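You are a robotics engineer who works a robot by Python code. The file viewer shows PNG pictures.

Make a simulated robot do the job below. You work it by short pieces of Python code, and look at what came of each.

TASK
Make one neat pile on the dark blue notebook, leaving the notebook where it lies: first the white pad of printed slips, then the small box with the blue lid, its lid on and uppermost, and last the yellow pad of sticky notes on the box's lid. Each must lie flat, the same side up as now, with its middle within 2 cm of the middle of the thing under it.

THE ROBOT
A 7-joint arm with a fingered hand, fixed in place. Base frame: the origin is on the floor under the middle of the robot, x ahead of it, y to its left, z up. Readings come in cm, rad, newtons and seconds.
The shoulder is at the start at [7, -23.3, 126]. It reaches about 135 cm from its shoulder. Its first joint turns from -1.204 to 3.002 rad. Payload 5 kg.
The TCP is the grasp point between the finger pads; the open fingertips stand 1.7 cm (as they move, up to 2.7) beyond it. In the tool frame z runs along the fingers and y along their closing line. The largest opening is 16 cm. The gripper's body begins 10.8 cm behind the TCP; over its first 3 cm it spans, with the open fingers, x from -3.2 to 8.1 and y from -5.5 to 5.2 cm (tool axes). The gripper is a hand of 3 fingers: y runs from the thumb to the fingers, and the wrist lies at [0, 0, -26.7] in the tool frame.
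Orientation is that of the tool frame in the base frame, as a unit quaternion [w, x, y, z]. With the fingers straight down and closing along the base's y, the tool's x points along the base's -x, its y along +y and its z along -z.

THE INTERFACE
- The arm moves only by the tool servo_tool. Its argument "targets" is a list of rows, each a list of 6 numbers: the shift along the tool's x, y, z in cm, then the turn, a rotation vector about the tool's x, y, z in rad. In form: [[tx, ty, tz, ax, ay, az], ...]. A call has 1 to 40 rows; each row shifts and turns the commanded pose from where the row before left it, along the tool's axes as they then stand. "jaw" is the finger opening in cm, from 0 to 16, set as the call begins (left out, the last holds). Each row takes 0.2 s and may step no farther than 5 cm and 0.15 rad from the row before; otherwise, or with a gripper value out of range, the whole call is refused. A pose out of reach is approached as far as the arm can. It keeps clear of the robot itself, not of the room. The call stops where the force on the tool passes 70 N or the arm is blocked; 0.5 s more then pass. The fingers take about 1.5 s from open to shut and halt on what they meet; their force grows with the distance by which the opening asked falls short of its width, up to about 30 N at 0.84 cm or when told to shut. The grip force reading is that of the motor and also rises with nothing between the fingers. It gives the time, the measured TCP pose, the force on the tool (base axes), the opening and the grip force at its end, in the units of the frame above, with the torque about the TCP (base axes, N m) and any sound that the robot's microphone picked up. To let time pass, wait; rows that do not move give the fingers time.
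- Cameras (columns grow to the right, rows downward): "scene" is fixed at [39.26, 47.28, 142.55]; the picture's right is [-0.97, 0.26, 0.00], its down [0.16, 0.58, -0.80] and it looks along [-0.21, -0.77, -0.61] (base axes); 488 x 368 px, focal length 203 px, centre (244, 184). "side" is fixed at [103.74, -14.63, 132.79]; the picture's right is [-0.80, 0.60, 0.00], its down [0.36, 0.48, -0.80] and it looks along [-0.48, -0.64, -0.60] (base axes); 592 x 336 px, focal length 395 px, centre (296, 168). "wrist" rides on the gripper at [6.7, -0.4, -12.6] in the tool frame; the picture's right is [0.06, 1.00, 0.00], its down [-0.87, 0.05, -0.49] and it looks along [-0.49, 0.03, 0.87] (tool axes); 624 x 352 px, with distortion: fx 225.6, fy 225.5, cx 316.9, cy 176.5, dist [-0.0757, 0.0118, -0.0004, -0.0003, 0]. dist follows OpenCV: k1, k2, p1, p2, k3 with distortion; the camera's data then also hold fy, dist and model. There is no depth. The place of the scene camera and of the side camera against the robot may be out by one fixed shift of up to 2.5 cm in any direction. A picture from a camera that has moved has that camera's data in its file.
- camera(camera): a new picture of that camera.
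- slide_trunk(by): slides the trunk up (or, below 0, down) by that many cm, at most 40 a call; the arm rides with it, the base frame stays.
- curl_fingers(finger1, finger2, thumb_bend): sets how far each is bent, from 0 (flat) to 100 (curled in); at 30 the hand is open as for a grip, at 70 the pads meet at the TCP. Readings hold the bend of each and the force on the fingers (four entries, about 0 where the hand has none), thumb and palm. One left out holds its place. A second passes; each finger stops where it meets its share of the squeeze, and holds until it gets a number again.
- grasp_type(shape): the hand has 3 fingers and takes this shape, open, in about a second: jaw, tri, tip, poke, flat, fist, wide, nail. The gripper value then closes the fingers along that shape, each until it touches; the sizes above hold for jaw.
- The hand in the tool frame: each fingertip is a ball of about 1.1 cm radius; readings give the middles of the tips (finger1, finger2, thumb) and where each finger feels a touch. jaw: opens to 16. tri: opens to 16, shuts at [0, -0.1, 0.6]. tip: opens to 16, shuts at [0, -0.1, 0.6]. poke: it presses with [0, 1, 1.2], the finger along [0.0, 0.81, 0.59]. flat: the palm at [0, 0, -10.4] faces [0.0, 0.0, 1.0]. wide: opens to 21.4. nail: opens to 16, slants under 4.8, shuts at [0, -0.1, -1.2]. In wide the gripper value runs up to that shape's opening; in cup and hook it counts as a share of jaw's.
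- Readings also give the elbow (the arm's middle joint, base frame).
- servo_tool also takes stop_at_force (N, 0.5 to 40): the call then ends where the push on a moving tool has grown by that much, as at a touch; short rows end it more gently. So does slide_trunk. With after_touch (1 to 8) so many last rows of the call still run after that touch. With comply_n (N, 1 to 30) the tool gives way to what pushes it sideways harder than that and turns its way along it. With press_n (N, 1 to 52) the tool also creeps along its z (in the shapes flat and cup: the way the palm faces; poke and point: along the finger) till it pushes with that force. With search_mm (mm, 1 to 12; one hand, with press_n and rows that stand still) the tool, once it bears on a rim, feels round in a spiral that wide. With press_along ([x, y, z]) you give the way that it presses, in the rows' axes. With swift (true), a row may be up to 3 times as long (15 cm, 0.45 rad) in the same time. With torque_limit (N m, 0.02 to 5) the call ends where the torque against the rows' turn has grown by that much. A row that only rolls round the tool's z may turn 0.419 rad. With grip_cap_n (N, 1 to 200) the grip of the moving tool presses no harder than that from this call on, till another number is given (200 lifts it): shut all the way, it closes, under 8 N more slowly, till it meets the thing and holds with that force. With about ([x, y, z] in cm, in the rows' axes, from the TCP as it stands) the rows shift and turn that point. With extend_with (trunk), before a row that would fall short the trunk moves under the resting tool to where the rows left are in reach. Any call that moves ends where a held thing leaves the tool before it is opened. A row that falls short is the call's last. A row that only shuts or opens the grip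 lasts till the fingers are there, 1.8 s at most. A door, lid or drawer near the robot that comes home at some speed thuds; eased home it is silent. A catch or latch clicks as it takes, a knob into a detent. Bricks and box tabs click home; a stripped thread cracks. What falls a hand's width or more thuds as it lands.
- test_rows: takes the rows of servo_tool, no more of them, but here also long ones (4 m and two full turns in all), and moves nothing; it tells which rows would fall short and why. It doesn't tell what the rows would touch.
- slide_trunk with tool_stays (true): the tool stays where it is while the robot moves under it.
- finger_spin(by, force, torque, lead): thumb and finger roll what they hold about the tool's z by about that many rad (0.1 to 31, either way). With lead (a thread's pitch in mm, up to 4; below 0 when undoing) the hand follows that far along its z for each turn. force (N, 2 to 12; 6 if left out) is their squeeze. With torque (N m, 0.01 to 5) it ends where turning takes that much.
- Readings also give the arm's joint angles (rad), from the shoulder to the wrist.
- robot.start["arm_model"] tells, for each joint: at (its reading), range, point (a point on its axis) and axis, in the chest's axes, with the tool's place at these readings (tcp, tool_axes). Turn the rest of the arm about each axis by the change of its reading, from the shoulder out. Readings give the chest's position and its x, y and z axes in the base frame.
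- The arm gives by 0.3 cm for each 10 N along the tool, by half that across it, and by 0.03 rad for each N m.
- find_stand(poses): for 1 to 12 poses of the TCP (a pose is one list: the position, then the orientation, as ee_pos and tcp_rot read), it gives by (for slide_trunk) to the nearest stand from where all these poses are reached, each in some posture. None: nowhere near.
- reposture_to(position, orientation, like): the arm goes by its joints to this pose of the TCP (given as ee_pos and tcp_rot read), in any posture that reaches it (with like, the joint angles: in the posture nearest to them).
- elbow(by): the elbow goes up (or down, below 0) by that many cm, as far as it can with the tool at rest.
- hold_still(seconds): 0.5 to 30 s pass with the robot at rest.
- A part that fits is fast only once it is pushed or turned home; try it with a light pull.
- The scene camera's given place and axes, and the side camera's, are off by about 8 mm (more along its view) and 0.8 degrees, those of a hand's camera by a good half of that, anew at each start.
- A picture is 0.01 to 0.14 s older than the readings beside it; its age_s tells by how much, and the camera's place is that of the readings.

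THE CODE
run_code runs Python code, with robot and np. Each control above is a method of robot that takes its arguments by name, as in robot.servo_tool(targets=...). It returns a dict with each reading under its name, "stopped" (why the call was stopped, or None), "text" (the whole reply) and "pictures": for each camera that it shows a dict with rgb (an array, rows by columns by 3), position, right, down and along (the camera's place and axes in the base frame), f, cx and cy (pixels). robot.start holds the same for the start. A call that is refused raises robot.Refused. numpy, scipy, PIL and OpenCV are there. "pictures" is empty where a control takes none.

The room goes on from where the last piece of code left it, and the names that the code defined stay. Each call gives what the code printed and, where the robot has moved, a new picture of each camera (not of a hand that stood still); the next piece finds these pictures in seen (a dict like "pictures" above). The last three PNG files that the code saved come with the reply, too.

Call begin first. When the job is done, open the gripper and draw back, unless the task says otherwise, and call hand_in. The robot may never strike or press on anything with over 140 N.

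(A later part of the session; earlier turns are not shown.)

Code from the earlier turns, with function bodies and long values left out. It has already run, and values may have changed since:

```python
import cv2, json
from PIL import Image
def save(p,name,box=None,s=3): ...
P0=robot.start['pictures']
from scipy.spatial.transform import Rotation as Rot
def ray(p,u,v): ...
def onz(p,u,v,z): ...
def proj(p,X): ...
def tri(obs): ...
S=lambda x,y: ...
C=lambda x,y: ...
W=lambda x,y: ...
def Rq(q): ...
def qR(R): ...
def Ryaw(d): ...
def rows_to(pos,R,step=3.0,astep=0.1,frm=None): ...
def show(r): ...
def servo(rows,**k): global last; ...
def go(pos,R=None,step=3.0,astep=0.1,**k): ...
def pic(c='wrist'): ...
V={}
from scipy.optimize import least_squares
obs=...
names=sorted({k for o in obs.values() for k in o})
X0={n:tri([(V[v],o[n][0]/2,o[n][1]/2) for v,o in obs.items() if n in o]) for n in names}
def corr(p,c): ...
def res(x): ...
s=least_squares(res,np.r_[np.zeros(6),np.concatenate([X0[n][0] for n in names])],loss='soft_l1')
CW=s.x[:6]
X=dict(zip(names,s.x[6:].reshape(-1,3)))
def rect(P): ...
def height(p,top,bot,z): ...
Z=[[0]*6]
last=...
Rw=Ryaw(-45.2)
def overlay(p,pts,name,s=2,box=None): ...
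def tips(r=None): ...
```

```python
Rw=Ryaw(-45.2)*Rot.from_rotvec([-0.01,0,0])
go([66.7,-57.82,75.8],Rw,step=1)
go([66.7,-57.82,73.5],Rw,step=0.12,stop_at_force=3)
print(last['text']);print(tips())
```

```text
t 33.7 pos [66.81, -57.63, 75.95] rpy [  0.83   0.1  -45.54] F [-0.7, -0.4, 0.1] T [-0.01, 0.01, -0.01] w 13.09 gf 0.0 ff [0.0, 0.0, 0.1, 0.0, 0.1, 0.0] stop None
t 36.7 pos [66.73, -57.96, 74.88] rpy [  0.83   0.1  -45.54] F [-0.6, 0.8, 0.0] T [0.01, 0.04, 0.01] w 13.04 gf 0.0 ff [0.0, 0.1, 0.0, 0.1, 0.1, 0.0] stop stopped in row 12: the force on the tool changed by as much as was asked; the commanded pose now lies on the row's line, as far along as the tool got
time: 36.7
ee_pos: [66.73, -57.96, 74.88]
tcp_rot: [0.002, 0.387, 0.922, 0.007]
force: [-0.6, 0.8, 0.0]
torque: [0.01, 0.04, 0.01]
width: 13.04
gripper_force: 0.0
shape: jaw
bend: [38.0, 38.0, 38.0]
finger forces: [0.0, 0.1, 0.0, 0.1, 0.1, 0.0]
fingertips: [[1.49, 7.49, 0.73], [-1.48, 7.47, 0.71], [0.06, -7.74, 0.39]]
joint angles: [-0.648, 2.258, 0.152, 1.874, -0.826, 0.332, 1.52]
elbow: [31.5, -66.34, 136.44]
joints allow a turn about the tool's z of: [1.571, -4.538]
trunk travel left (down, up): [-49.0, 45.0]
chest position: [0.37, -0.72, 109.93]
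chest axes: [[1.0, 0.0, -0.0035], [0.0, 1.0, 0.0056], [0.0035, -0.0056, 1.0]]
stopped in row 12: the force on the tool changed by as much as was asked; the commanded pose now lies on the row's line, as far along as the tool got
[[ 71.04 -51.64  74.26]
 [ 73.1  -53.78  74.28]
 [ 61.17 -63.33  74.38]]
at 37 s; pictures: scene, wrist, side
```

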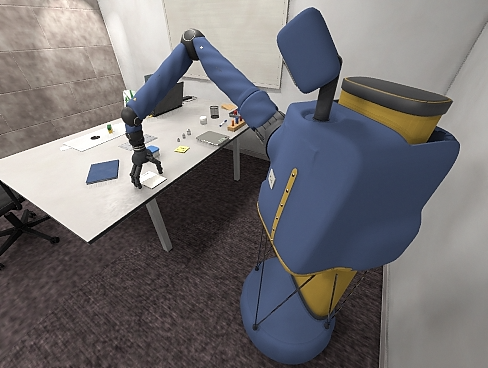

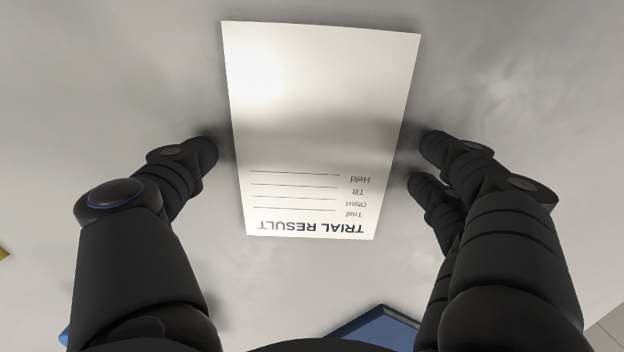

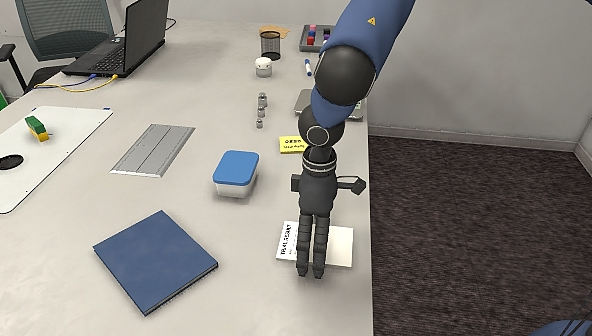

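```python
servo([[0,0,0.05,0,0,0]]*14,stop_at_force=5)
print(last['fingertips']);print(tips())
last=robot.hold_still(seconds=1);show(last)
```

```text
t 38.6 pos [66.76, -57.99, 74.86] rpy [  0.36   0.03 -45.54] F [-0.6, 0.3, 0.5] T [0.0, 0.0, 0.03] w 12.98 gf 0.1 ff [0.1, 0.1, 0.0, 0.0, 0.1, 0.1] stop stopped in row 7: the force on the tool changed by as much as was asked; the commanded pose now lies on the row's line, as far along as the tool got
[[1.5, 7.69, 0.55], [-1.48, 7.47, 0.71], [0.02, -7.59, 0.46]]
[[ 71.2  -51.53  74.36]
 [ 73.13 -53.81  74.2 ]
 [ 61.33 -63.29  74.35]]
t 39.6 pos [66.77, -57.96, 74.86] rpy [  0.36   0.03 -45.54] F [0.3, 0.8, 0.3] T [-0.02, 0.0, -0.04] w 13.11 gf 0.1 ff [0.0, 0.1, 0.1, 0.0, 0.0, 0.0] stop None
at 40 s; pictures: scene, wrist, side
```

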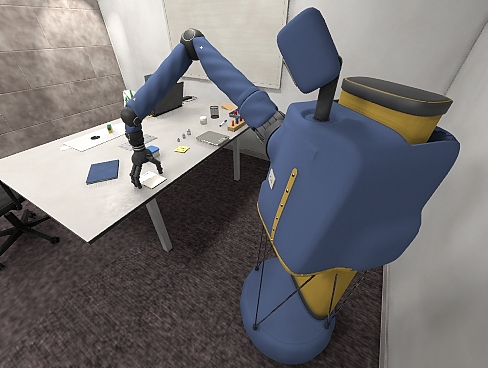

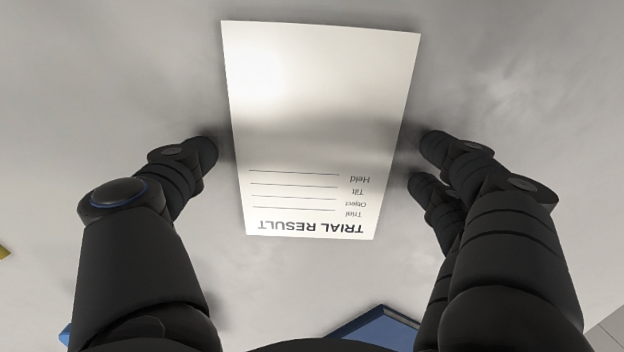

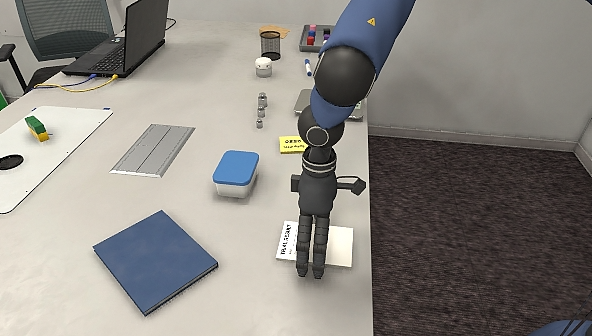

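```python
servo(Z*3,jaw=11.6)
servo(Z*6,press_n=2)
print(tips())
servo(Z*10,jaw=0,grip_cap_n=10,press_n=2)
print(last['text']);print(tips())
```

```text
t 41.1 pos [66.89, -57.94, 74.82] rpy [  0.15  -0.06 -45.43] F [-0.9, 0.4, 4.3] T [0.11, -0.11, 0.05] w 10.01 gf 0.3 ff [2.1, 1.7, 0.0, 0.0, 0.6, 0.0] stop None
t 41.8 pos [66.86, -57.92, 74.77] rpy [  0.57   0.12 -45.54] F [0.3, -0.2, -0.7] T [0.02, -0.01, 0.02] w 11.66 gf 0.1 ff [0.1, 0.1, 0.0, 0.1, 0.1, 0.0] stop stopped in row 2: the held thing left the tool; the commanded pose is now the measured one
[[ 70.82 -51.98  74.24]
 [ 72.98 -54.06  74.29]
 [ 61.94 -62.81  74.19]]
t 45.0 pos [66.69, -57.92, 74.65] rpy [  0.57   0.12 -45.54] F [0.1, 1.1, 1.9] T [0.0, -0.01, 0.05] w 9.69 gf 4.8 ff [2.8, 2.6, 0.0, 0.0, 4.6, 0.0] stop None
time: 45.0
ee_pos: [66.69, -57.92, 74.65]
tcp_rot: [0.001, 0.387, 0.922, 0.005]
force: [0.1, 1.1, 1.9]
mean force: [-0.09, 0.89, 2.04]
torque: [0.0, -0.01, 0.05]
width: 9.69
gripper_force: 4.8
shape: jaw
bend: [46.0, 46.0, 45.0]
finger forces: [2.8, 2.6, 0.0, 0.0, 4.6, 0.0]
fingertips: [[1.54, 5.91, 0.59], [-1.5, 5.9, 0.65], [0.07, -6.31, 0.42]]
touch: [[1.6, 5.25, 1.17], [-1.72, 5.2, 1.11], [-0.07, -5.4, 0.9]]
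joint angles: [-0.651, 2.258, 0.154, 1.871, -0.827, 0.337, 1.518]
elbow: [31.55, -66.24, 136.38]
joints allow a turn about the tool's z of: [1.571, -4.712]
trunk travel left (down, up): [-48.9, 45.1]
chest position: [0.36, -0.69, 109.94]
chest axes: [[1.0, 0.0, -0.0034], [0.0, 1.0, 0.0053], [0.0034, -0.0053, 1.0]]
[[ 69.83 -52.68  74.12]
 [ 71.96 -54.85  74.06]
 [ 62.14 -62.29  74.17]]
at 45 s; pictures: scene, wrist, side
```

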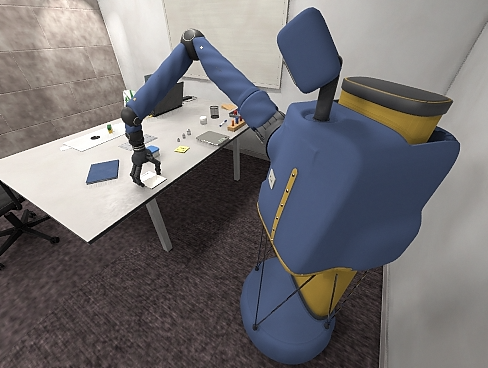

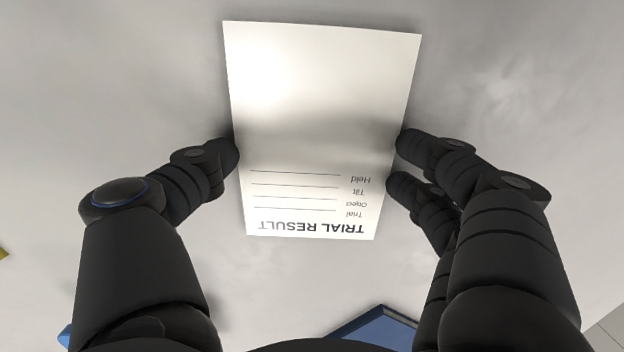

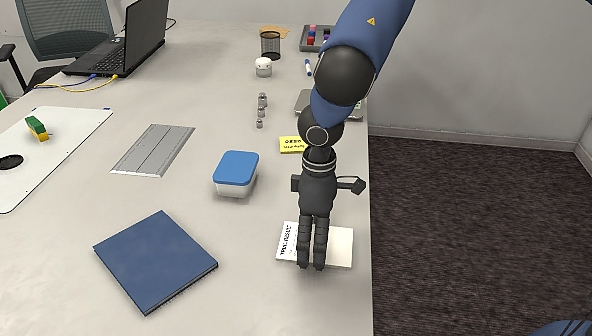

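```python
servo([[0,0,-0.1,0,0,0]]*5+[[0,0,-0.2,0,0,0]]*5+Z*3)
print(last['text'])
save(pic('side'),'a.png',(250,190,390,300),8)
```

```text
t 47.8 pos [66.89, -57.9, 76.15] rpy [  0.57   0.12 -45.54] F [0.5, 0.3, -0.9] T [0.01, 0.0, 0.01] w 7.57 gf 9.8 ff [4.1, 3.8, 0.0, 0.0, 8.0, 0.1] stop None
time: 47.8
ee_pos: [66.89, -57.9, 76.15]
tcp_rot: [0.001, 0.387, 0.922, 0.005]
force: [0.5, 0.3, -0.9]
mean force: [0.0, 0.03, -0.94]
torque: [0.01, 0.0, 0.01]
width: 7.57
gripper_force: 9.8
shape: jaw
bend: [52.0, 52.0, 50.0]
finger forces: [4.1, 3.8, 0.0, 0.0, 8.0, 0.1]
fingertips: [[1.43, 4.71, 0.62], [-1.5, 4.71, 0.63], [-0.01, -5.09, 0.47]]
touch: [[1.48, 4.77, 1.78], [-1.62, 4.75, 1.84], [0.29, -5.68, 1.81]]
joint angles: [-0.627, 2.262, 0.152, 1.874, -0.841, 0.351, 1.517]
elbow: [31.34, -66.2, 137.15]
joints allow a turn about the tool's z of: [1.571, -4.538]
trunk travel left (down, up): [-49.0, 45.0]
chest position: [0.38, -0.72, 109.94]
chest axes: [[1.0, 0.0, -0.0036], [0.0, 1.0, 0.0055], [0.0036, -0.0055, 1.0]]
at 48 s; pictures: scene, wrist, side, a.png
```

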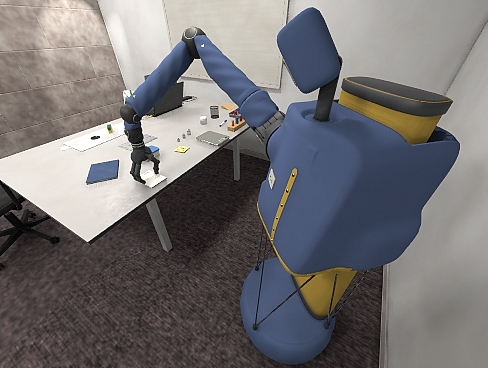

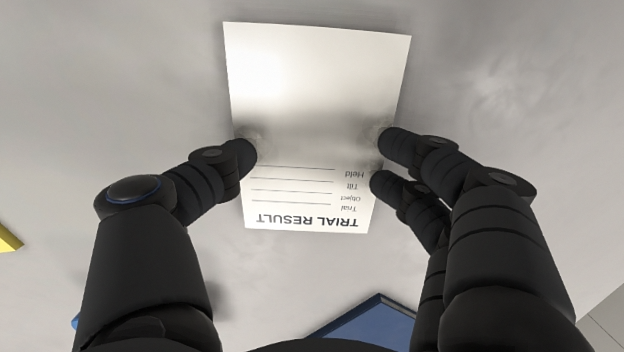

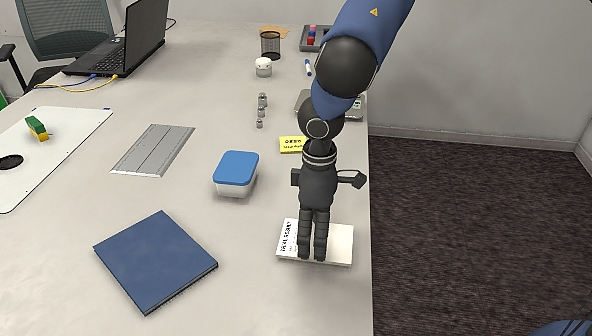

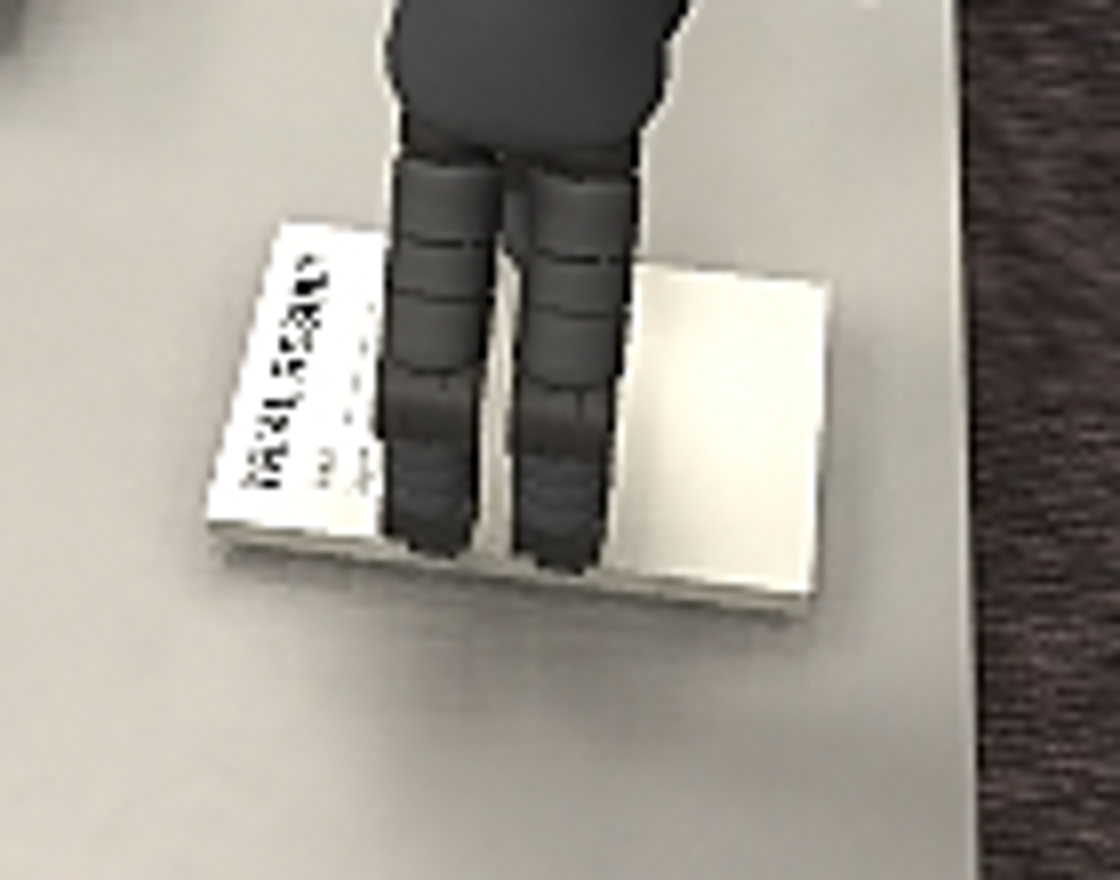

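```python
V['w3']=pic()
def pnp(p,uv,L,Wd,x0=None):
    p=corr(p,CW)
    M=np.array([[L/2,-Wd/2,0],[-L/2,-Wd/2,0],[-L/2,Wd/2,0],[L/2,Wd/2,0]])
    def f(x):return (proj(p,Rot.from_euler('xyz',x[3:],degrees=True).apply(M)+x[:3])-np.array(uv)).ravel()
    s=least_squares(f,x0)
    print(s.x,'res',np.abs(s.fun).max());print(Rot.from_euler('xyz',s.x[3:],degrees=True).apply(M)+s.x[:3])
    return s.x
pnp(V['w3'],[(245,229),(223,21),(412,36),(367,233)],14.8,10.5,[66,-58,74,0,0,-45])
pnp(V['w3'],[(246,235),(222,20),(421,33),(374,240)],14.8,10.5,[66,-58,74,0,0,-45])
save(V['w3'],'a.png',(160,0,480,260),4)
save(pic('scene'),'b.png',(120,150,180,200),16)
```

```text
[ 66.69 -57.83  74.45  -1.69   0.14 -45.68] res 0.1971228025944356
[[ 68.1  -66.79  74.58]
 [ 57.76 -56.2   74.62]
 [ 65.27 -48.87  74.31]
 [ 75.61 -59.46  74.27]]
[ 66.82 -57.62  75.21  -0.3   -0.5  -45.  ] res 0.5891935044740251
[[ 68.34 -66.56  75.3 ]
 [ 57.87 -56.1   75.17]
 [ 65.3  -48.67  75.11]
 [ 75.76 -59.14  75.24]]
at 48 s; pictures: a.png, b.png
```

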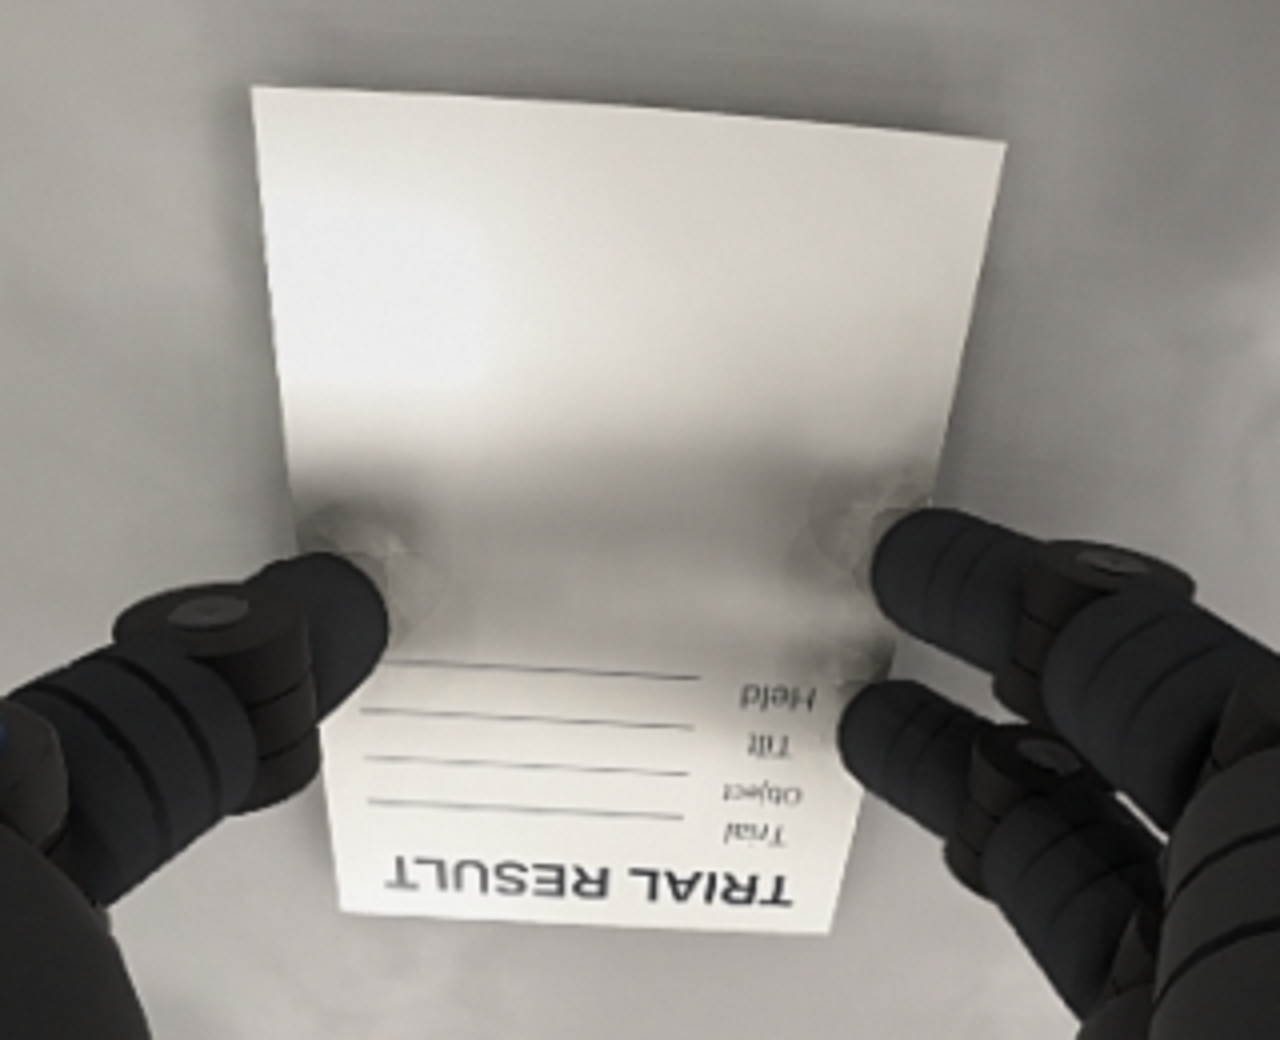

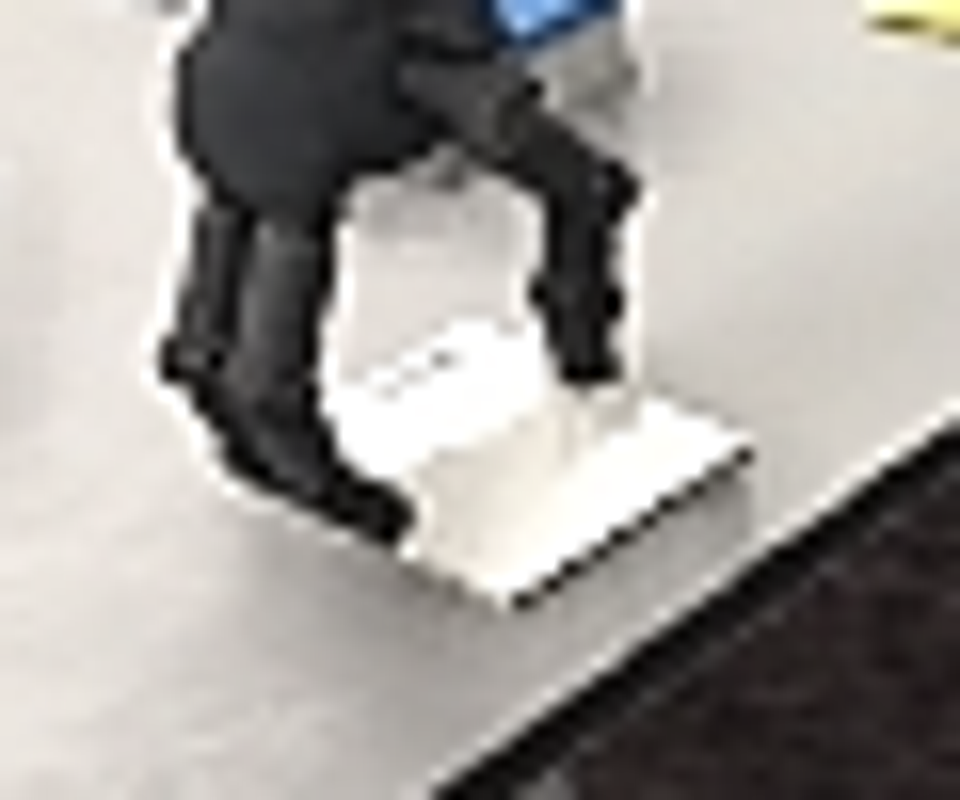

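```python
def brief():
    print('   tips',last['fingertips'],'touch',last.get('touch'),'meanF',last.get('mean force'))
last=robot.hold_still(seconds=5);show(last);brief()
servo([[-0.5,0,0,0,0,0]]*4+[[0.5,0,0,0,0,0]]*4+Z*3);brief()
servo([[0,0.5,0,0,0,0]]*4+[[0,-0.5,0,0,0,0]]*4+Z*3);brief()
last=robot.hold_still(seconds=5);show(last);brief()
V['w4']=pic()
save(V['w4'],'a.png',(160,0,480,260),4)
```

```text
t 52.8 pos [66.9, -57.9, 76.14] rpy [  0.57   0.12 -45.54] F [-0.1, -0.7, -1.2] T [-0.01, -0.02, -0.04] w 7.57 gf 10.3 ff [4.1, 3.9, 0.0, 0.0, 7.9, 0.0] stop None
   tips [[1.43, 4.71, 0.62], [-1.5, 4.71, 0.63], [-0.01, -5.09, 0.47]] touch [[1.53, 4.82, 1.77], [-1.58, 4.76, 1.84], [0.27, -5.69, 1.75]] meanF [0.1, 0.06, -1.09]
t 55.1 pos [66.63, -57.88, 76.05] rpy [  0.57   0.12 -45.54] F [0.0, -0.5, -0.3] T [0.04, -0.03, 0.02] w 7.57 gf 9.8 ff [4.1, 3.9, 0.0, 0.0, 8.0, 0.0] stop None
   tips [[1.43, 4.71, 0.62], [-1.5, 4.71, 0.63], [-0.01, -5.09, 0.47]] touch [[1.45, 4.86, 1.8], [-1.58, 4.8, 1.76], [0.4, -5.71, 1.84]] meanF [0.04, 0.44, -0.96]
t 57.4 pos [66.79, -58.05, 76.08] rpy [  0.57   0.12 -45.54] F [-0.2, 0.1, -0.3] T [0.0, -0.02, 0.01] w 7.57 gf 9.8 ff [4.0, 3.9, 0.1, 0.1, 8.0, 0.0] stop None
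   tips [[1.43, 4.71, 0.62], [-1.5, 4.71, 0.63], [-0.01, -5.09, 0.47]] touch [[1.43, 4.8, 1.73], [-1.61, 4.85, 1.77], [0.32, -5.62, 1.87]] meanF [-0.07, 0.19, -0.74]
t 62.4 pos [66.79, -58.06, 76.08] rpy [  0.57   0.12 -45.54] F [-0.3, -0.7, -0.7] T [-0.01, 0.01, -0.05] w 7.57 gf 10.0 ff [4.1, 4.0, 0.0, 0.1, 8.0, 0.1] stop None
   tips [[1.43, 4.71, 0.62], [-1.5, 4.71, 0.63], [-0.01, -5.09, 0.47]] touch [[1.49, 4.78, 1.77], [-1.51, 4.85, 1.88], [0.29, -5.68, 1.89]] meanF [-0.01, 0.06, -1.09]
at 62 s; pictures: scene, wrist, side, a.png
```

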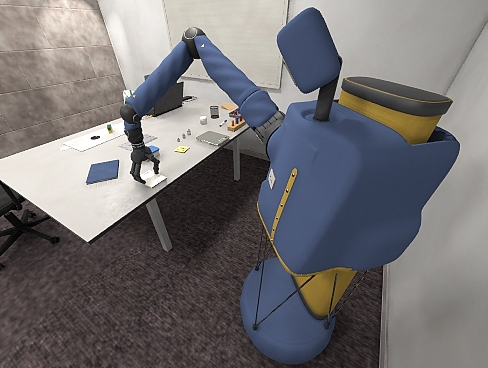

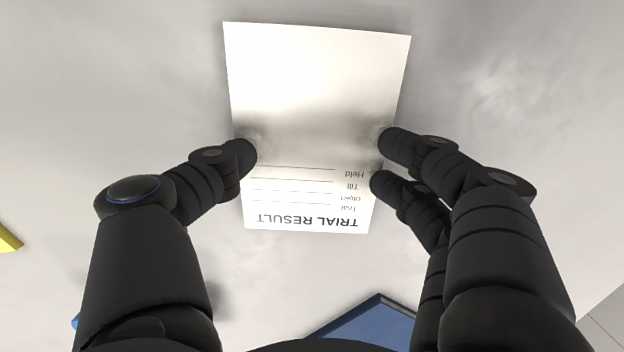

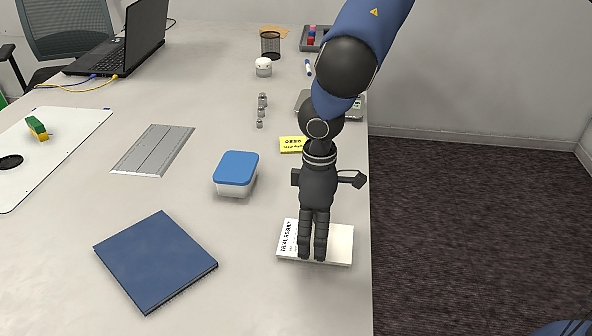

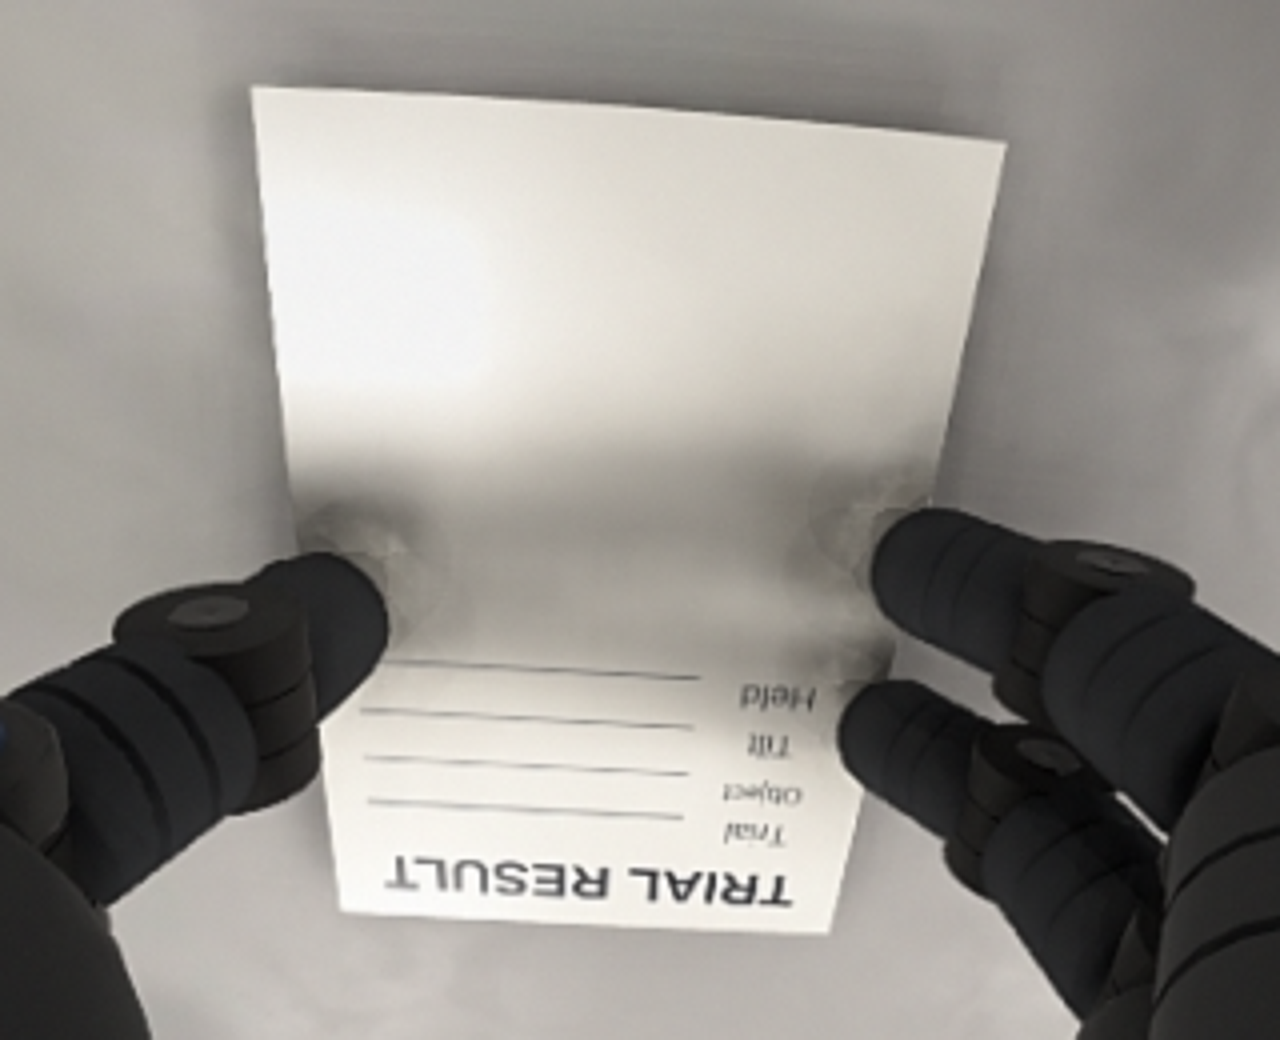

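```python
pn=corr(V['n'],CW)
N=np.array([onz(pn,u/2,v/2,74.25) for u,v in [(531,102),(820,127),(747,433),(541,420)]]);rect(N)
tilt=Rot.from_rotvec([-0.01,0,0])
go([66.8,-58.0,78.3],Rw,step=0.3);brief()
r=go([80,-61,78.3],Ryaw(-63)*tilt,step=0.7,astep=0.02);brief()
if not r['stopped'] and abs(r['width']-7.57)<0.3:
    go([94.8,-73.8,78.3],Ryaw(-81.2)*tilt,step=0.7,astep=0.02);brief()
V['w5']=pic()
overlay(corr(V['w5'],CW),N,'a.png')
```

```text
centre [ 94.78 -73.74  74.25] sides [15.54 20.94 15.48 20.96] ang [   8.71  -81.35 -171.2    98.81]
t 64.4 pos [66.88, -57.86, 78.4] rpy [  0.57   0.12 -45.54] F [0.3, 0.4, -0.8] T [-0.02, -0.02, 0.0] w 7.57 gf 9.5 ff [4.1, 4.0, 0.1, 0.0, 8.0, 0.1] stop None
   tips [[1.43, 4.71, 0.62], [-1.5, 4.71, 0.63], [-0.01, -5.09, 0.47]] touch [[1.5, 4.74, 1.8], [-1.51, 4.8, 1.77], [0.28, -5.65, 1.81]] meanF None
t 68.7 pos [79.97, -60.86, 78.22] rpy [  0.73  -0.09 -62.52] F [1.0, 0.0, -1.3] T [0.0, 0.02, 0.01] w 7.57 gf 10.5 ff [4.1, 4.0, 0.0, 0.0, 8.0, 0.0] stop None
   tips [[1.43, 4.71, 0.62], [-1.5, 4.71, 0.63], [-0.01, -5.09, 0.47]] touch [[1.49, 4.77, 1.87], [-1.55, 4.85, 1.79], [0.3, -5.69, 1.86]] meanF None
t 74.8 pos [93.68, -72.91, 78.42] rpy [  0.41   0.05 -80.02] F [-0.3, 0.1, -0.4] T [-0.02, -0.02, 0.02] w 7.57 gf 10.4 ff [4.1, 3.8, 0.1, 0.0, 8.1, 0.0] stop None
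   tips [[1.43, 4.71, 0.62], [-1.5, 4.71, 0.63], [-0.01, -5.09, 0.47]] touch [[1.5, 4.81, 1.76], [-1.45, 4.89, 1.8], [0.26, -5.68, 1.83]] meanF None
at 75 s; pictures: scene, wrist, side, a.png
```

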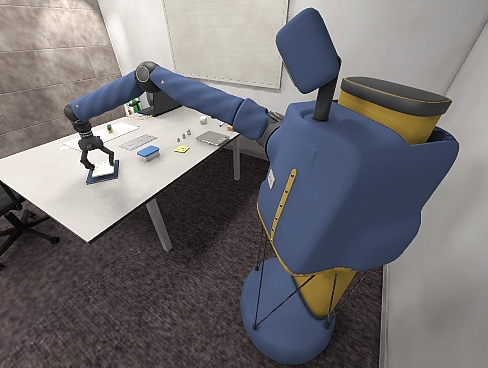

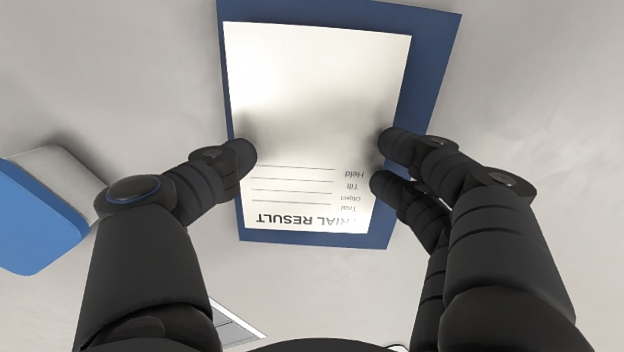

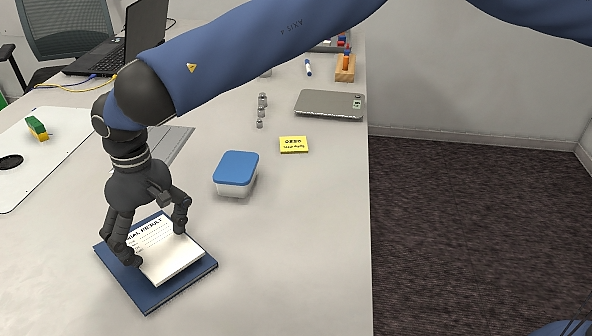

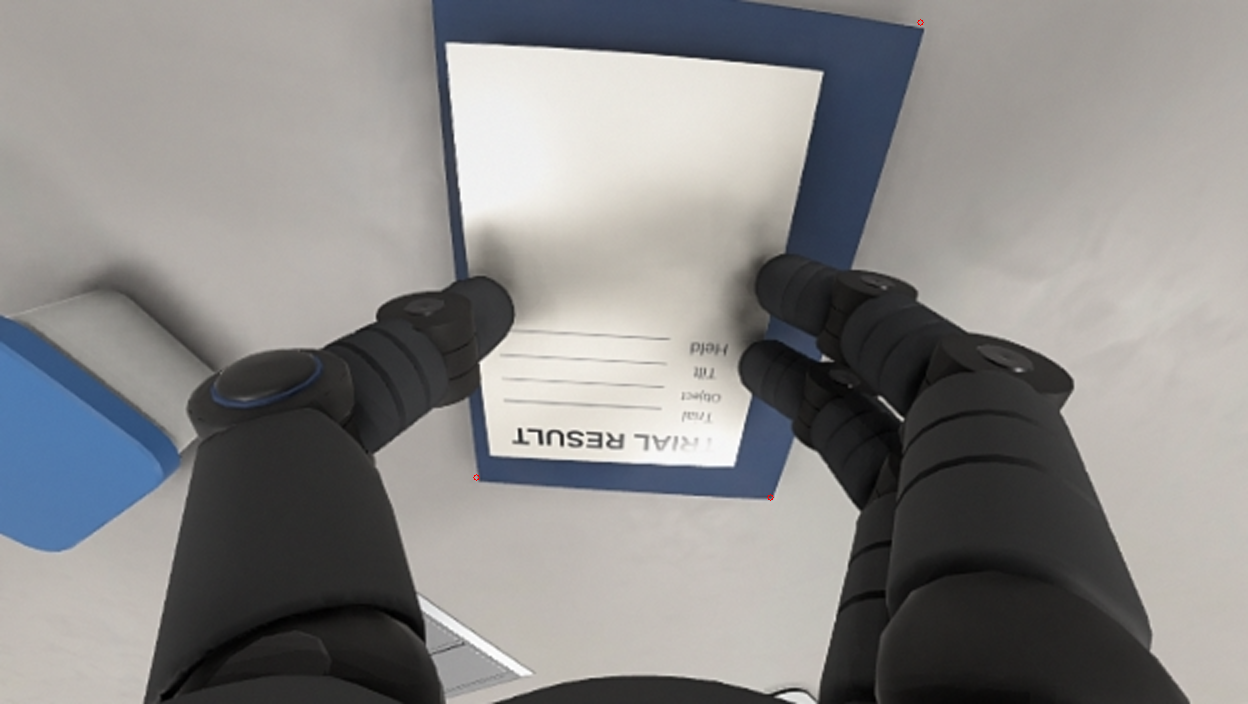

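```python
print(last['text'])
print(robot.test_rows(targets=rows_to([94.9,-73.8,78.3],Ryaw(-81.2)*tilt,0.5)+[[0,0,2,0,0,0]])['text'])
print(robot.find_stand(poses=[[94.9,-73.8,76.5]+qR(Ryaw(-81.2))])['text'])
```

```text
time: 74.8
ee_pos: [93.68, -72.91, 78.42]
tcp_rot: [0.002, 0.643, 0.766, 0.003]
force: [-0.3, 0.1, -0.4]
torque: [-0.02, -0.02, 0.02]
width: 7.57
gripper_force: 10.4
shape: jaw
bend: [52.0, 52.0, 50.0]
finger forces: [4.1, 3.8, 0.1, 0.0, 8.1, 0.0]
fingertips: [[1.43, 4.71, 0.62], [-1.5, 4.71, 0.63], [-0.01, -5.09, 0.47]]
touch: [[1.5, 4.81, 1.76], [-1.45, 4.89, 1.8], [0.26, -5.68, 1.83]]
joint angles: [-1.138, 2.555, 0.194, 0.873, -0.74, 0.937, 1.857]
elbow: [51.48, -53.67, 126.52]
out of reach, approached as far as the arm can: row 28 (row 28: joint 1, 2 at its end (1 is at the shoulder); short by 0.7 cm and 0.017 rad)
joints allow a turn about the tool's z of: [1.047, -4.887]
trunk travel left (down, up): [-49.0, 45.0]
chest position: [0.59, -0.65, 109.99]
chest axes: [[1.0, 0.0, -0.0052], [0.0, 1.0, 0.0053], [0.0052, -0.0053, 1.0]]
would fall short: row 3, 5 (row 3: joint 1, 2 at its end (1 is at the shoulder); short by 0.6 cm and 0.017 rad; another posture of the arm reaches the last pose; with extend_with the robot looks for a place from which the rows are in reach)
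fingertips at the last pose, as now bent (base frame): [[99.3, -71.7, 75.8], [99.8, -74.7, 75.8], [89.9, -74.7, 75.7]]
by: 0.0
at 75 s; pictures: scene, wrist, side
```

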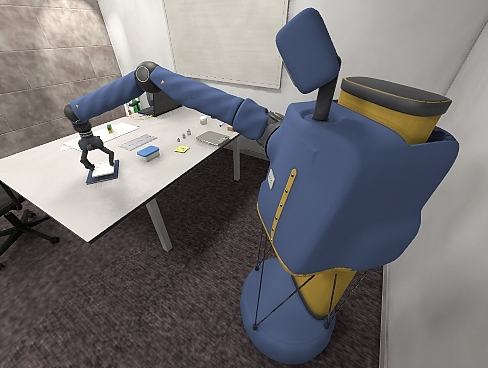

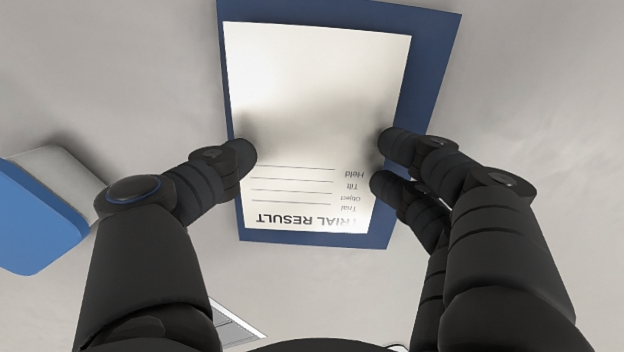

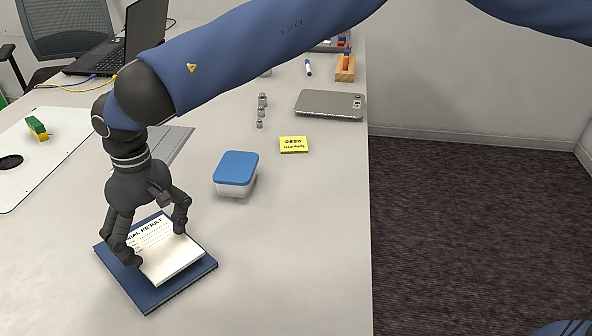

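```python
last=robot.slide_trunk(by=-4,tool_stays=True);show(last);print(last['elbow'],last['joint angles']);brief()
if not last['stopped'] and abs(last['ee_pos'][2]-78.4)<0.5:
    last=robot.slide_trunk(by=-5,tool_stays=True);show(last);print(last['elbow'],last['joint angles']);brief()
print(robot.test_rows(targets=rows_to([94.9,-73.8,78.3],Ryaw(-81.2)*tilt,0.5)+[[0,0,2,0,0,0]])['text'])
```

```text
t 76.0 pos [93.69, -72.95, 78.47] rpy [  0.57   0.03 -79.86] F [0.4, -0.6, -1.1] T [0.02, -0.03, -0.03] w 7.57 gf 9.9 ff [3.9, 3.9, 0.0, 0.0, 8.1, 0.0] stop None
[50.92, -53.63, 123.53] [-1.114, 2.553, 0.239, 0.836, -0.873, 0.949, 1.749]
   tips [[1.43, 4.71, 0.62], [-1.5, 4.71, 0.63], [-0.01, -5.09, 0.47]] touch [[1.54, 4.8, 1.86], [-1.49, 4.76, 1.77], [0.29, -5.67, 1.74]] meanF None
t 77.6 pos [93.73, -73.11, 78.48] rpy [  0.65  -0.06 -79.86] F [-0.1, 0.3, -1.1] T [-0.01, -0.01, -0.01] w 7.57 gf 9.9 ff [4.1, 3.9, 0.0, 0.0, 8.0, 0.0] stop None
[51.77, -53.33, 117.79] [-1.138, 2.553, 0.384, 0.696, -1.175, 0.927, 1.485]
   tips [[1.43, 4.71, 0.62], [-1.5, 4.71, 0.63], [-0.01, -5.09, 0.47]] touch [[1.47, 4.77, 1.77], [-1.55, 4.77, 1.77], [0.13, -5.69, 1.8]] meanF None
would fall short: row 2 (row 2: joint 1, 2 at its end (1 is at the shoulder); short by 0.6 cm and 0.017 rad; another posture of the arm reaches the last pose; with extend_with the robot looks for a place from which the rows are in reach)
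fingertips at the last pose, as now bent (base frame): [[99.2, -71.5, 75.7], [99.7, -74.5, 75.7], [89.8, -74.5, 75.7]]
at 78 s; pictures: scene, wrist, side
```

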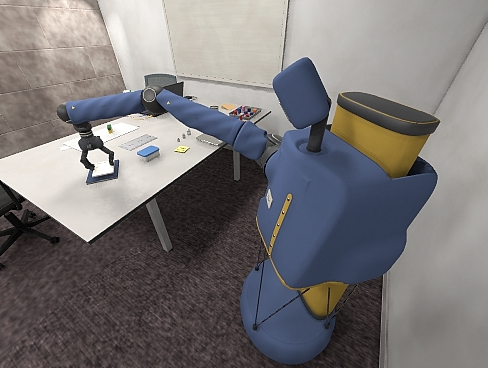

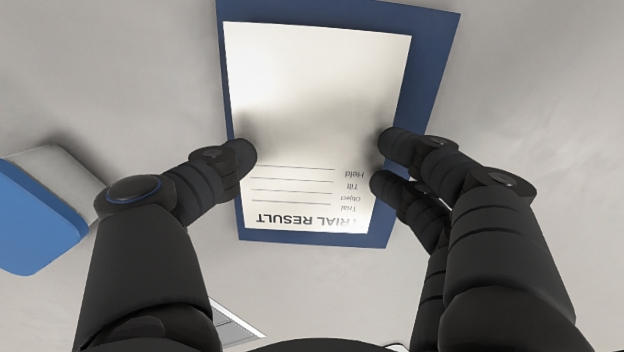

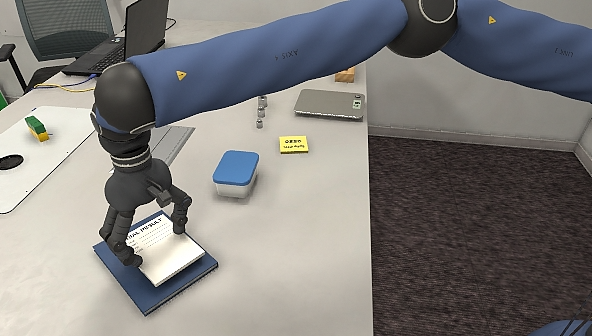

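```python
AM=robot.start['arm_model']
def fk(q):
    p=np.array(AM['tcp'],float);Rm=np.array(AM['tool_axes'],float).T;el=np.array(AM['point'][3],float)
    for i in range(6,-1,-1):
        a=np.array(AM['axis'][i],float);a/=np.linalg.norm(a);o=np.array(AM['point'][i])
        Ri=Rot.from_rotvec(a*(q[i]-AM['at'][i])).as_matrix()
        p=o+Ri@(p-o);Rm=Ri@Rm
        if i<3: el=o+Ri@(el-o)
    return p,Rm,el
CP=np.array(last['chest position']);CA=np.array(last['chest axes']).T
p,Rm,el=fk(last['joint angles']);print(CP+CA@p,CP+CA@el,CP)
lo,hi=np.array(AM['range']).T
def ik(pos,R,q3,cz,q0):
    c=np.array([CP[0],CP[1],cz])
    def f(x):
        q=np.r_[x[:2],q3,x[2:]];p,Rm,el=fk(q)
        return np.r_[c+CA@p-pos,30*(Rot.from_matrix(CA@Rm)*R.inv()).as_rotvec()]
    s=least_squares(f,np.r_[q0[:2],q0[3:]]);q=np.r_[s.x[:2],q3,s.x[2:]]
    return q,np.abs(s.fun).max(),c+CA@fk(q)[2],min((q-lo).min(),(hi-q).min())
for cz in (95,101,106,110,115):
    for q3 in (-1.2,-0.8,-0.4,-0.1,0.2,0.4):
        q,e,el,m=ik(np.array([94.9,-73.8,76.6]),Ryaw(-81.2),q3,cz,np.array(last['joint angles']))
        print(cz,q,round(e,2),el,round(m,2))
```

```text
[ 93.45 -72.64  79.08] [ 51.99 -53.17 117.65] [  0.54  -0.6  101.01]
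95 [-1.56  2.68 -1.2   0.07 -1.63  2.77  0.87] 1.63 [ 56.06 -51.35  93.98] -0.76
95 [-1.24  2.69 -0.8   0.45  1.39  0.94  3.67] 0.8 [ 54.78 -50.31 108.54] -0.67
95 [-1.04  2.7  -0.4   0.82  0.4   1.2   2.79] 0.0 [ 52.44 -48.48 117.27] -0.13
95 [-1.03  2.66 -0.1   0.81 -0.43  1.2   2.11] 0.0 [ 51.83 -49.69 117.11] -0.09
95 [-1.22  2.65  0.2   0.46 -1.21  1.2   1.4 ] 0.08 [ 55.53 -48.97 108.51] -0.09
95 [-1.24  2.62  0.4   0.41 -1.39  1.02  1.25] 0.75 [ 55.33 -49.77 107.65] -0.09
101 [-1.63  2.68 -1.2   0.08 -1.7   2.81  0.84] 1.8 [ 55.93 -51.28  96.71] -0.8
101 [-1.63  2.67 -0.8  -0.05 -1.65  2.4   0.92] 1.92 [ 55.83 -51.16  95.19] -0.48
101 [-1.1   2.7  -0.4   0.83  0.41  1.13  2.8 ] 0.0 [ 53.65 -48.58 120.52] -0.13
101 [-1.08  2.64 -0.1   0.85 -0.33  1.13  2.2 ] 0.0 [ 52.46 -50.38 120.87] -0.08
101 [-1.17  2.6   0.2   0.67 -0.93  1.08  1.68] 0.0 [ 53.54 -51.48 116.33] -0.03
101 [-1.31  2.62  0.4   0.4  -1.31  1.04  1.3 ] 0.14 [ 56.1  -49.82 110.09] -0.16
106 [-1.68  2.68 -1.2   0.09 -1.76  2.84  0.82] 2.11 [ 55.69 -51.13  99.01] -0.83
106 [-1.69  2.67 -0.8  -0.04 -1.74  2.43  0.86] 2.35 [ 55.51 -51.05  97.59] -0.54
106 [-1.16  2.7  -0.4   0.83  0.43  1.08  2.82] 0.0 [ 54.65 -48.72 122.72] -0.13
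106 [-1.13  2.63 -0.1   0.86 -0.25  1.09  2.26] 0.0 [ 53.2  -50.78 123.47] -0.07
106 [-1.2   2.58  0.2   0.72 -0.81  1.03  1.79] 0.0 [ 53.46 -52.34 119.85] -0.05
106 [-1.29  2.58  0.4   0.55 -1.12  0.97  1.5 ] 0.0 [ 54.72 -51.98 115.77] -0.14
110 [-1.73  2.69 -1.2   0.1  -1.8   2.87  0.8 ] 2.47 [ 55.43 -50.95 100.87] -0.86
110 [-1.73  2.67 -0.8  -0.03 -1.8   2.46  0.82] 2.79 [ 55.2  -50.89  99.57] -0.58
110 [-1.21  2.69 -0.4   0.81  0.46  1.04  2.84] 0.0 [ 55.4  -48.86 124.15] -0.13
110 [-1.17  2.63 -0.1   0.85 -0.19  1.05  2.31] 0.0 [ 53.86 -51.   125.24] -0.06
110 [-1.24  2.57  0.2   0.74 -0.73  1.    1.86] 0.0 [ 53.69 -52.74 122.12] -0.08
110 [-1.31  2.56  0.4   0.6  -1.03  0.94  1.59] 0.0 [ 54.45 -52.77 118.64] -0.16
115 [-1.78  2.69 -1.2   0.11 -1.87  2.9   0.78] 3.04 [ 55.02 -50.68 103.23] -0.9
115 [-1.78  2.68 -0.8  -0.01 -1.89  2.49  0.76] 3.45 [ 54.76 -50.62 102.13] -0.63
115 [-1.29  2.69 -0.4   0.78  0.5   0.99  2.88] 0.0 [ 56.21 -49.08 125.51] -0.13
115 [-1.24  2.63 -0.1   0.83 -0.12  1.02  2.37] 0.0 [ 54.69 -51.16 127.06] -0.09
115 [-1.29  2.57  0.2   0.74 -0.64  0.98  1.93] 0.0 [ 54.16 -52.97 124.46] -0.14
115 [-1.36  2.55  0.4   0.62 -0.93  0.92  1.67] 0.0 [ 54.55 -53.17 121.35] -0.21
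at 78 s; pictures: none, as the robot has not moved
```

```python
from scipy.optimize import minimize
rng=np.random.default_rng(0)
def best(pos,R,cz,q0):
    c=np.array([CP[0],CP[1],cz])
    def ce(x):
        p,Rm,el=fk(x[:7]);return np.r_[(c+CA@p-pos)/30,(Rot.from_matrix(CA@Rm)*R.inv()).as_rotvec()]
    s=minimize(lambda x:-x[7],np.r_[q0,0],method='SLSQP',constraints=[dict(type='eq',fun=ce),dict(type='ineq',fun=lambda x:np.r_[x[:7]-lo-x[7],hi-x[:7]-x[7]])],options=dict(maxiter=60))
    return s.x[:7],round(s.x[7],3),np.abs(ce(s.x)).max()
qn=np.array(last['joint angles'])
tgt=np.array([94.9,-73.8,76.6])
for cz in (98,103,108):
  for lean in (0,2,4,8):
    R=Rot.from_euler('y',-lean,degrees=True)*Ryaw(-81.2)
    q,m,e=best(tgt,R,cz,qn);print(cz,lean,q,m,round(e,4))
for k in range(14):
    q,m,e=best(tgt,Ryaw(-81.2),104,rng.uniform(lo,hi))
    if e<1e-3:print(q,m)
```

```text
98 0 [-1.15  2.62  0.17  0.64 -0.97  1.12  1.64] -0.051 0.0
98 2 [-1.16  2.58  0.32  0.63 -1.11  1.01  1.53] -0.012 0.0
98 4 [-1.12  2.54  0.37  0.71 -1.08  0.92  1.57] 0.029 0.0
98 8 [-1.05  2.47  0.41  0.84 -0.99  0.8   1.66] 0.099 0.0
103 0 [-1.18  2.59  0.2   0.7  -0.87  1.06  1.74] -0.026 0.0
103 2 [-1.15  2.56  0.24  0.76 -0.86  0.99  1.75] 0.005 0.0
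103 4 [-1.12  2.53  0.27  0.82 -0.84  0.92  1.78] 0.036 0.0
103 8 [-1.06  2.47  0.3   0.92 -0.78  0.81  1.83] 0.091 0.0
108 0 [-1.18  2.59  0.08  0.8  -0.57  1.04  2.  ] -0.029 0.0
108 2 [-1.16  2.57  0.12  0.84 -0.58  0.98  1.99] -0.004 0.0
108 4 [-1.13  2.55  0.14  0.88 -0.58  0.92  1.99] 0.02 0.0
108 8 [-1.09  2.5   0.17  0.97 -0.55  0.82  2.  ] 0.066 0.0
[ 1.37  0.55 -2.78 -0.34  1.01  1.86  3.38] -0.373
[ 67.37   8.87 -52.89   0.26 -26.49  -2.   -12.01] -64.404
[ 1.48  0.45 -0.18  0.13  1.37 -1.79 -1.95] 0.093
[-1.71  2.56  0.29 -0.21  1.19  1.8   3.56] -0.555
[ 4.45 -3.62 -8.77  6.77 -1.21  4.17  6.66] -6.209
[-1.68  2.55 -2.82  0.15  4.91  4.45  0.59] -3.444
[ 7.57  0.52 -9.1  -0.51  0.61  1.88 -3.29] -6.534
[ 4.53  2.65  2.78  0.29 -4.94 -2.03 -8.18] -5.177
[-10.89   6.87   2.78  12.72 -23.76 -11.31  16.3 ] -22.293
[ 1.48  0.45 -0.18  0.13  1.37 -1.79 -1.95] 0.093
[ 7.69  0.57 -9.09 -0.26  1.13 -4.45 -9.07] -6.529
[ 7.47  0.44 -5.74  7.02 -0.8  -2.06 -0.02] -4.503
[ 1.43  0.58  0.42  0.2  -1.37 -1.91  0.58] 0.096
[-73.73   6.74 -97.12   0.15 124.29   1.26 -36.5 ] -122.825
at 78 s; pictures: none, as the robot has not moved
```

```python
last=robot.slide_trunk(by=3,tool_stays=True);show(last)
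Rp=Rot.from_euler('y',-2.5,degrees=True)*Ryaw(-81.2)*tilt
go([94.85,-73.75,78.0],Rp,step=0.3,astep=0.01);print(last['text'])
V['w6']=pic()
pnp(V['w6'],[(245,229),(223,21),(412,36),(367,233)],14.8,10.5,[94,-73,76,0,0,-81])
overlay(corr(V['w6'],CW),N,'a.png')
```

```text
t 78.8 pos [93.65, -73.01, 78.37] rpy [  0.65  -0.06 -79.86] F [0.0, 0.2, -1.1] T [-0.03, -0.02, 0.02] w 7.57 gf 10.4 ff [4.1, 3.9, 0.0, 0.1, 8.0, 0.0] stop None
t 80.7 pos [94.8, -73.75, 78.01] rpy [  3.06  -0.4  -81.25] F [-0.3, 0.5, -1.1] T [0.04, -0.02, -0.01] w 7.57 gf 10.0 ff [4.1, 3.9, 0.1, 0.0, 8.1, 0.1] stop None
time: 80.7
ee_pos: [94.8, -73.75, 78.01]
tcp_rot: [0.02, 0.651, 0.759, 0.018]
force: [-0.3, 0.5, -1.1]
torque: [0.04, -0.02, -0.01]
width: 7.57
gripper_force: 10.0
shape: jaw
bend: [52.0, 52.0, 50.0]
finger forces: [4.1, 3.9, 0.1, 0.0, 8.1, 0.1]
fingertips: [[1.43, 4.71, 0.62], [-1.5, 4.71, 0.63], [-0.01, -5.09, 0.47]]
touch: [[1.49, 4.78, 1.84], [-1.47, 4.83, 1.79], [0.15, -5.74, 1.87]]
joint angles: [-1.14, 2.525, 0.372, 0.761, -1.018, 0.888, 1.635]
elbow: [50.9, -54.96, 120.1]
joints allow a turn about the tool's z of: [1.222, -4.887]
trunk travel left (down, up): [-43.0, 51.0]
chest position: [0.56, -0.54, 103.83]
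chest axes: [[1.0, 0.0, -0.0053], [0.0, 1.0, 0.0055], [0.0053, -0.0055, 1.0]]
[ 94.87 -73.71  76.41   0.87  -0.37 -81.4 ] res 0.19915354725543466
[[ 90.78 -81.81  76.38]
 [ 88.57 -67.18  76.28]
 [ 98.95 -65.61  76.44]
 [101.16 -80.24  76.54]]
at 81 s; pictures: scene, wrist, side, a.png
```

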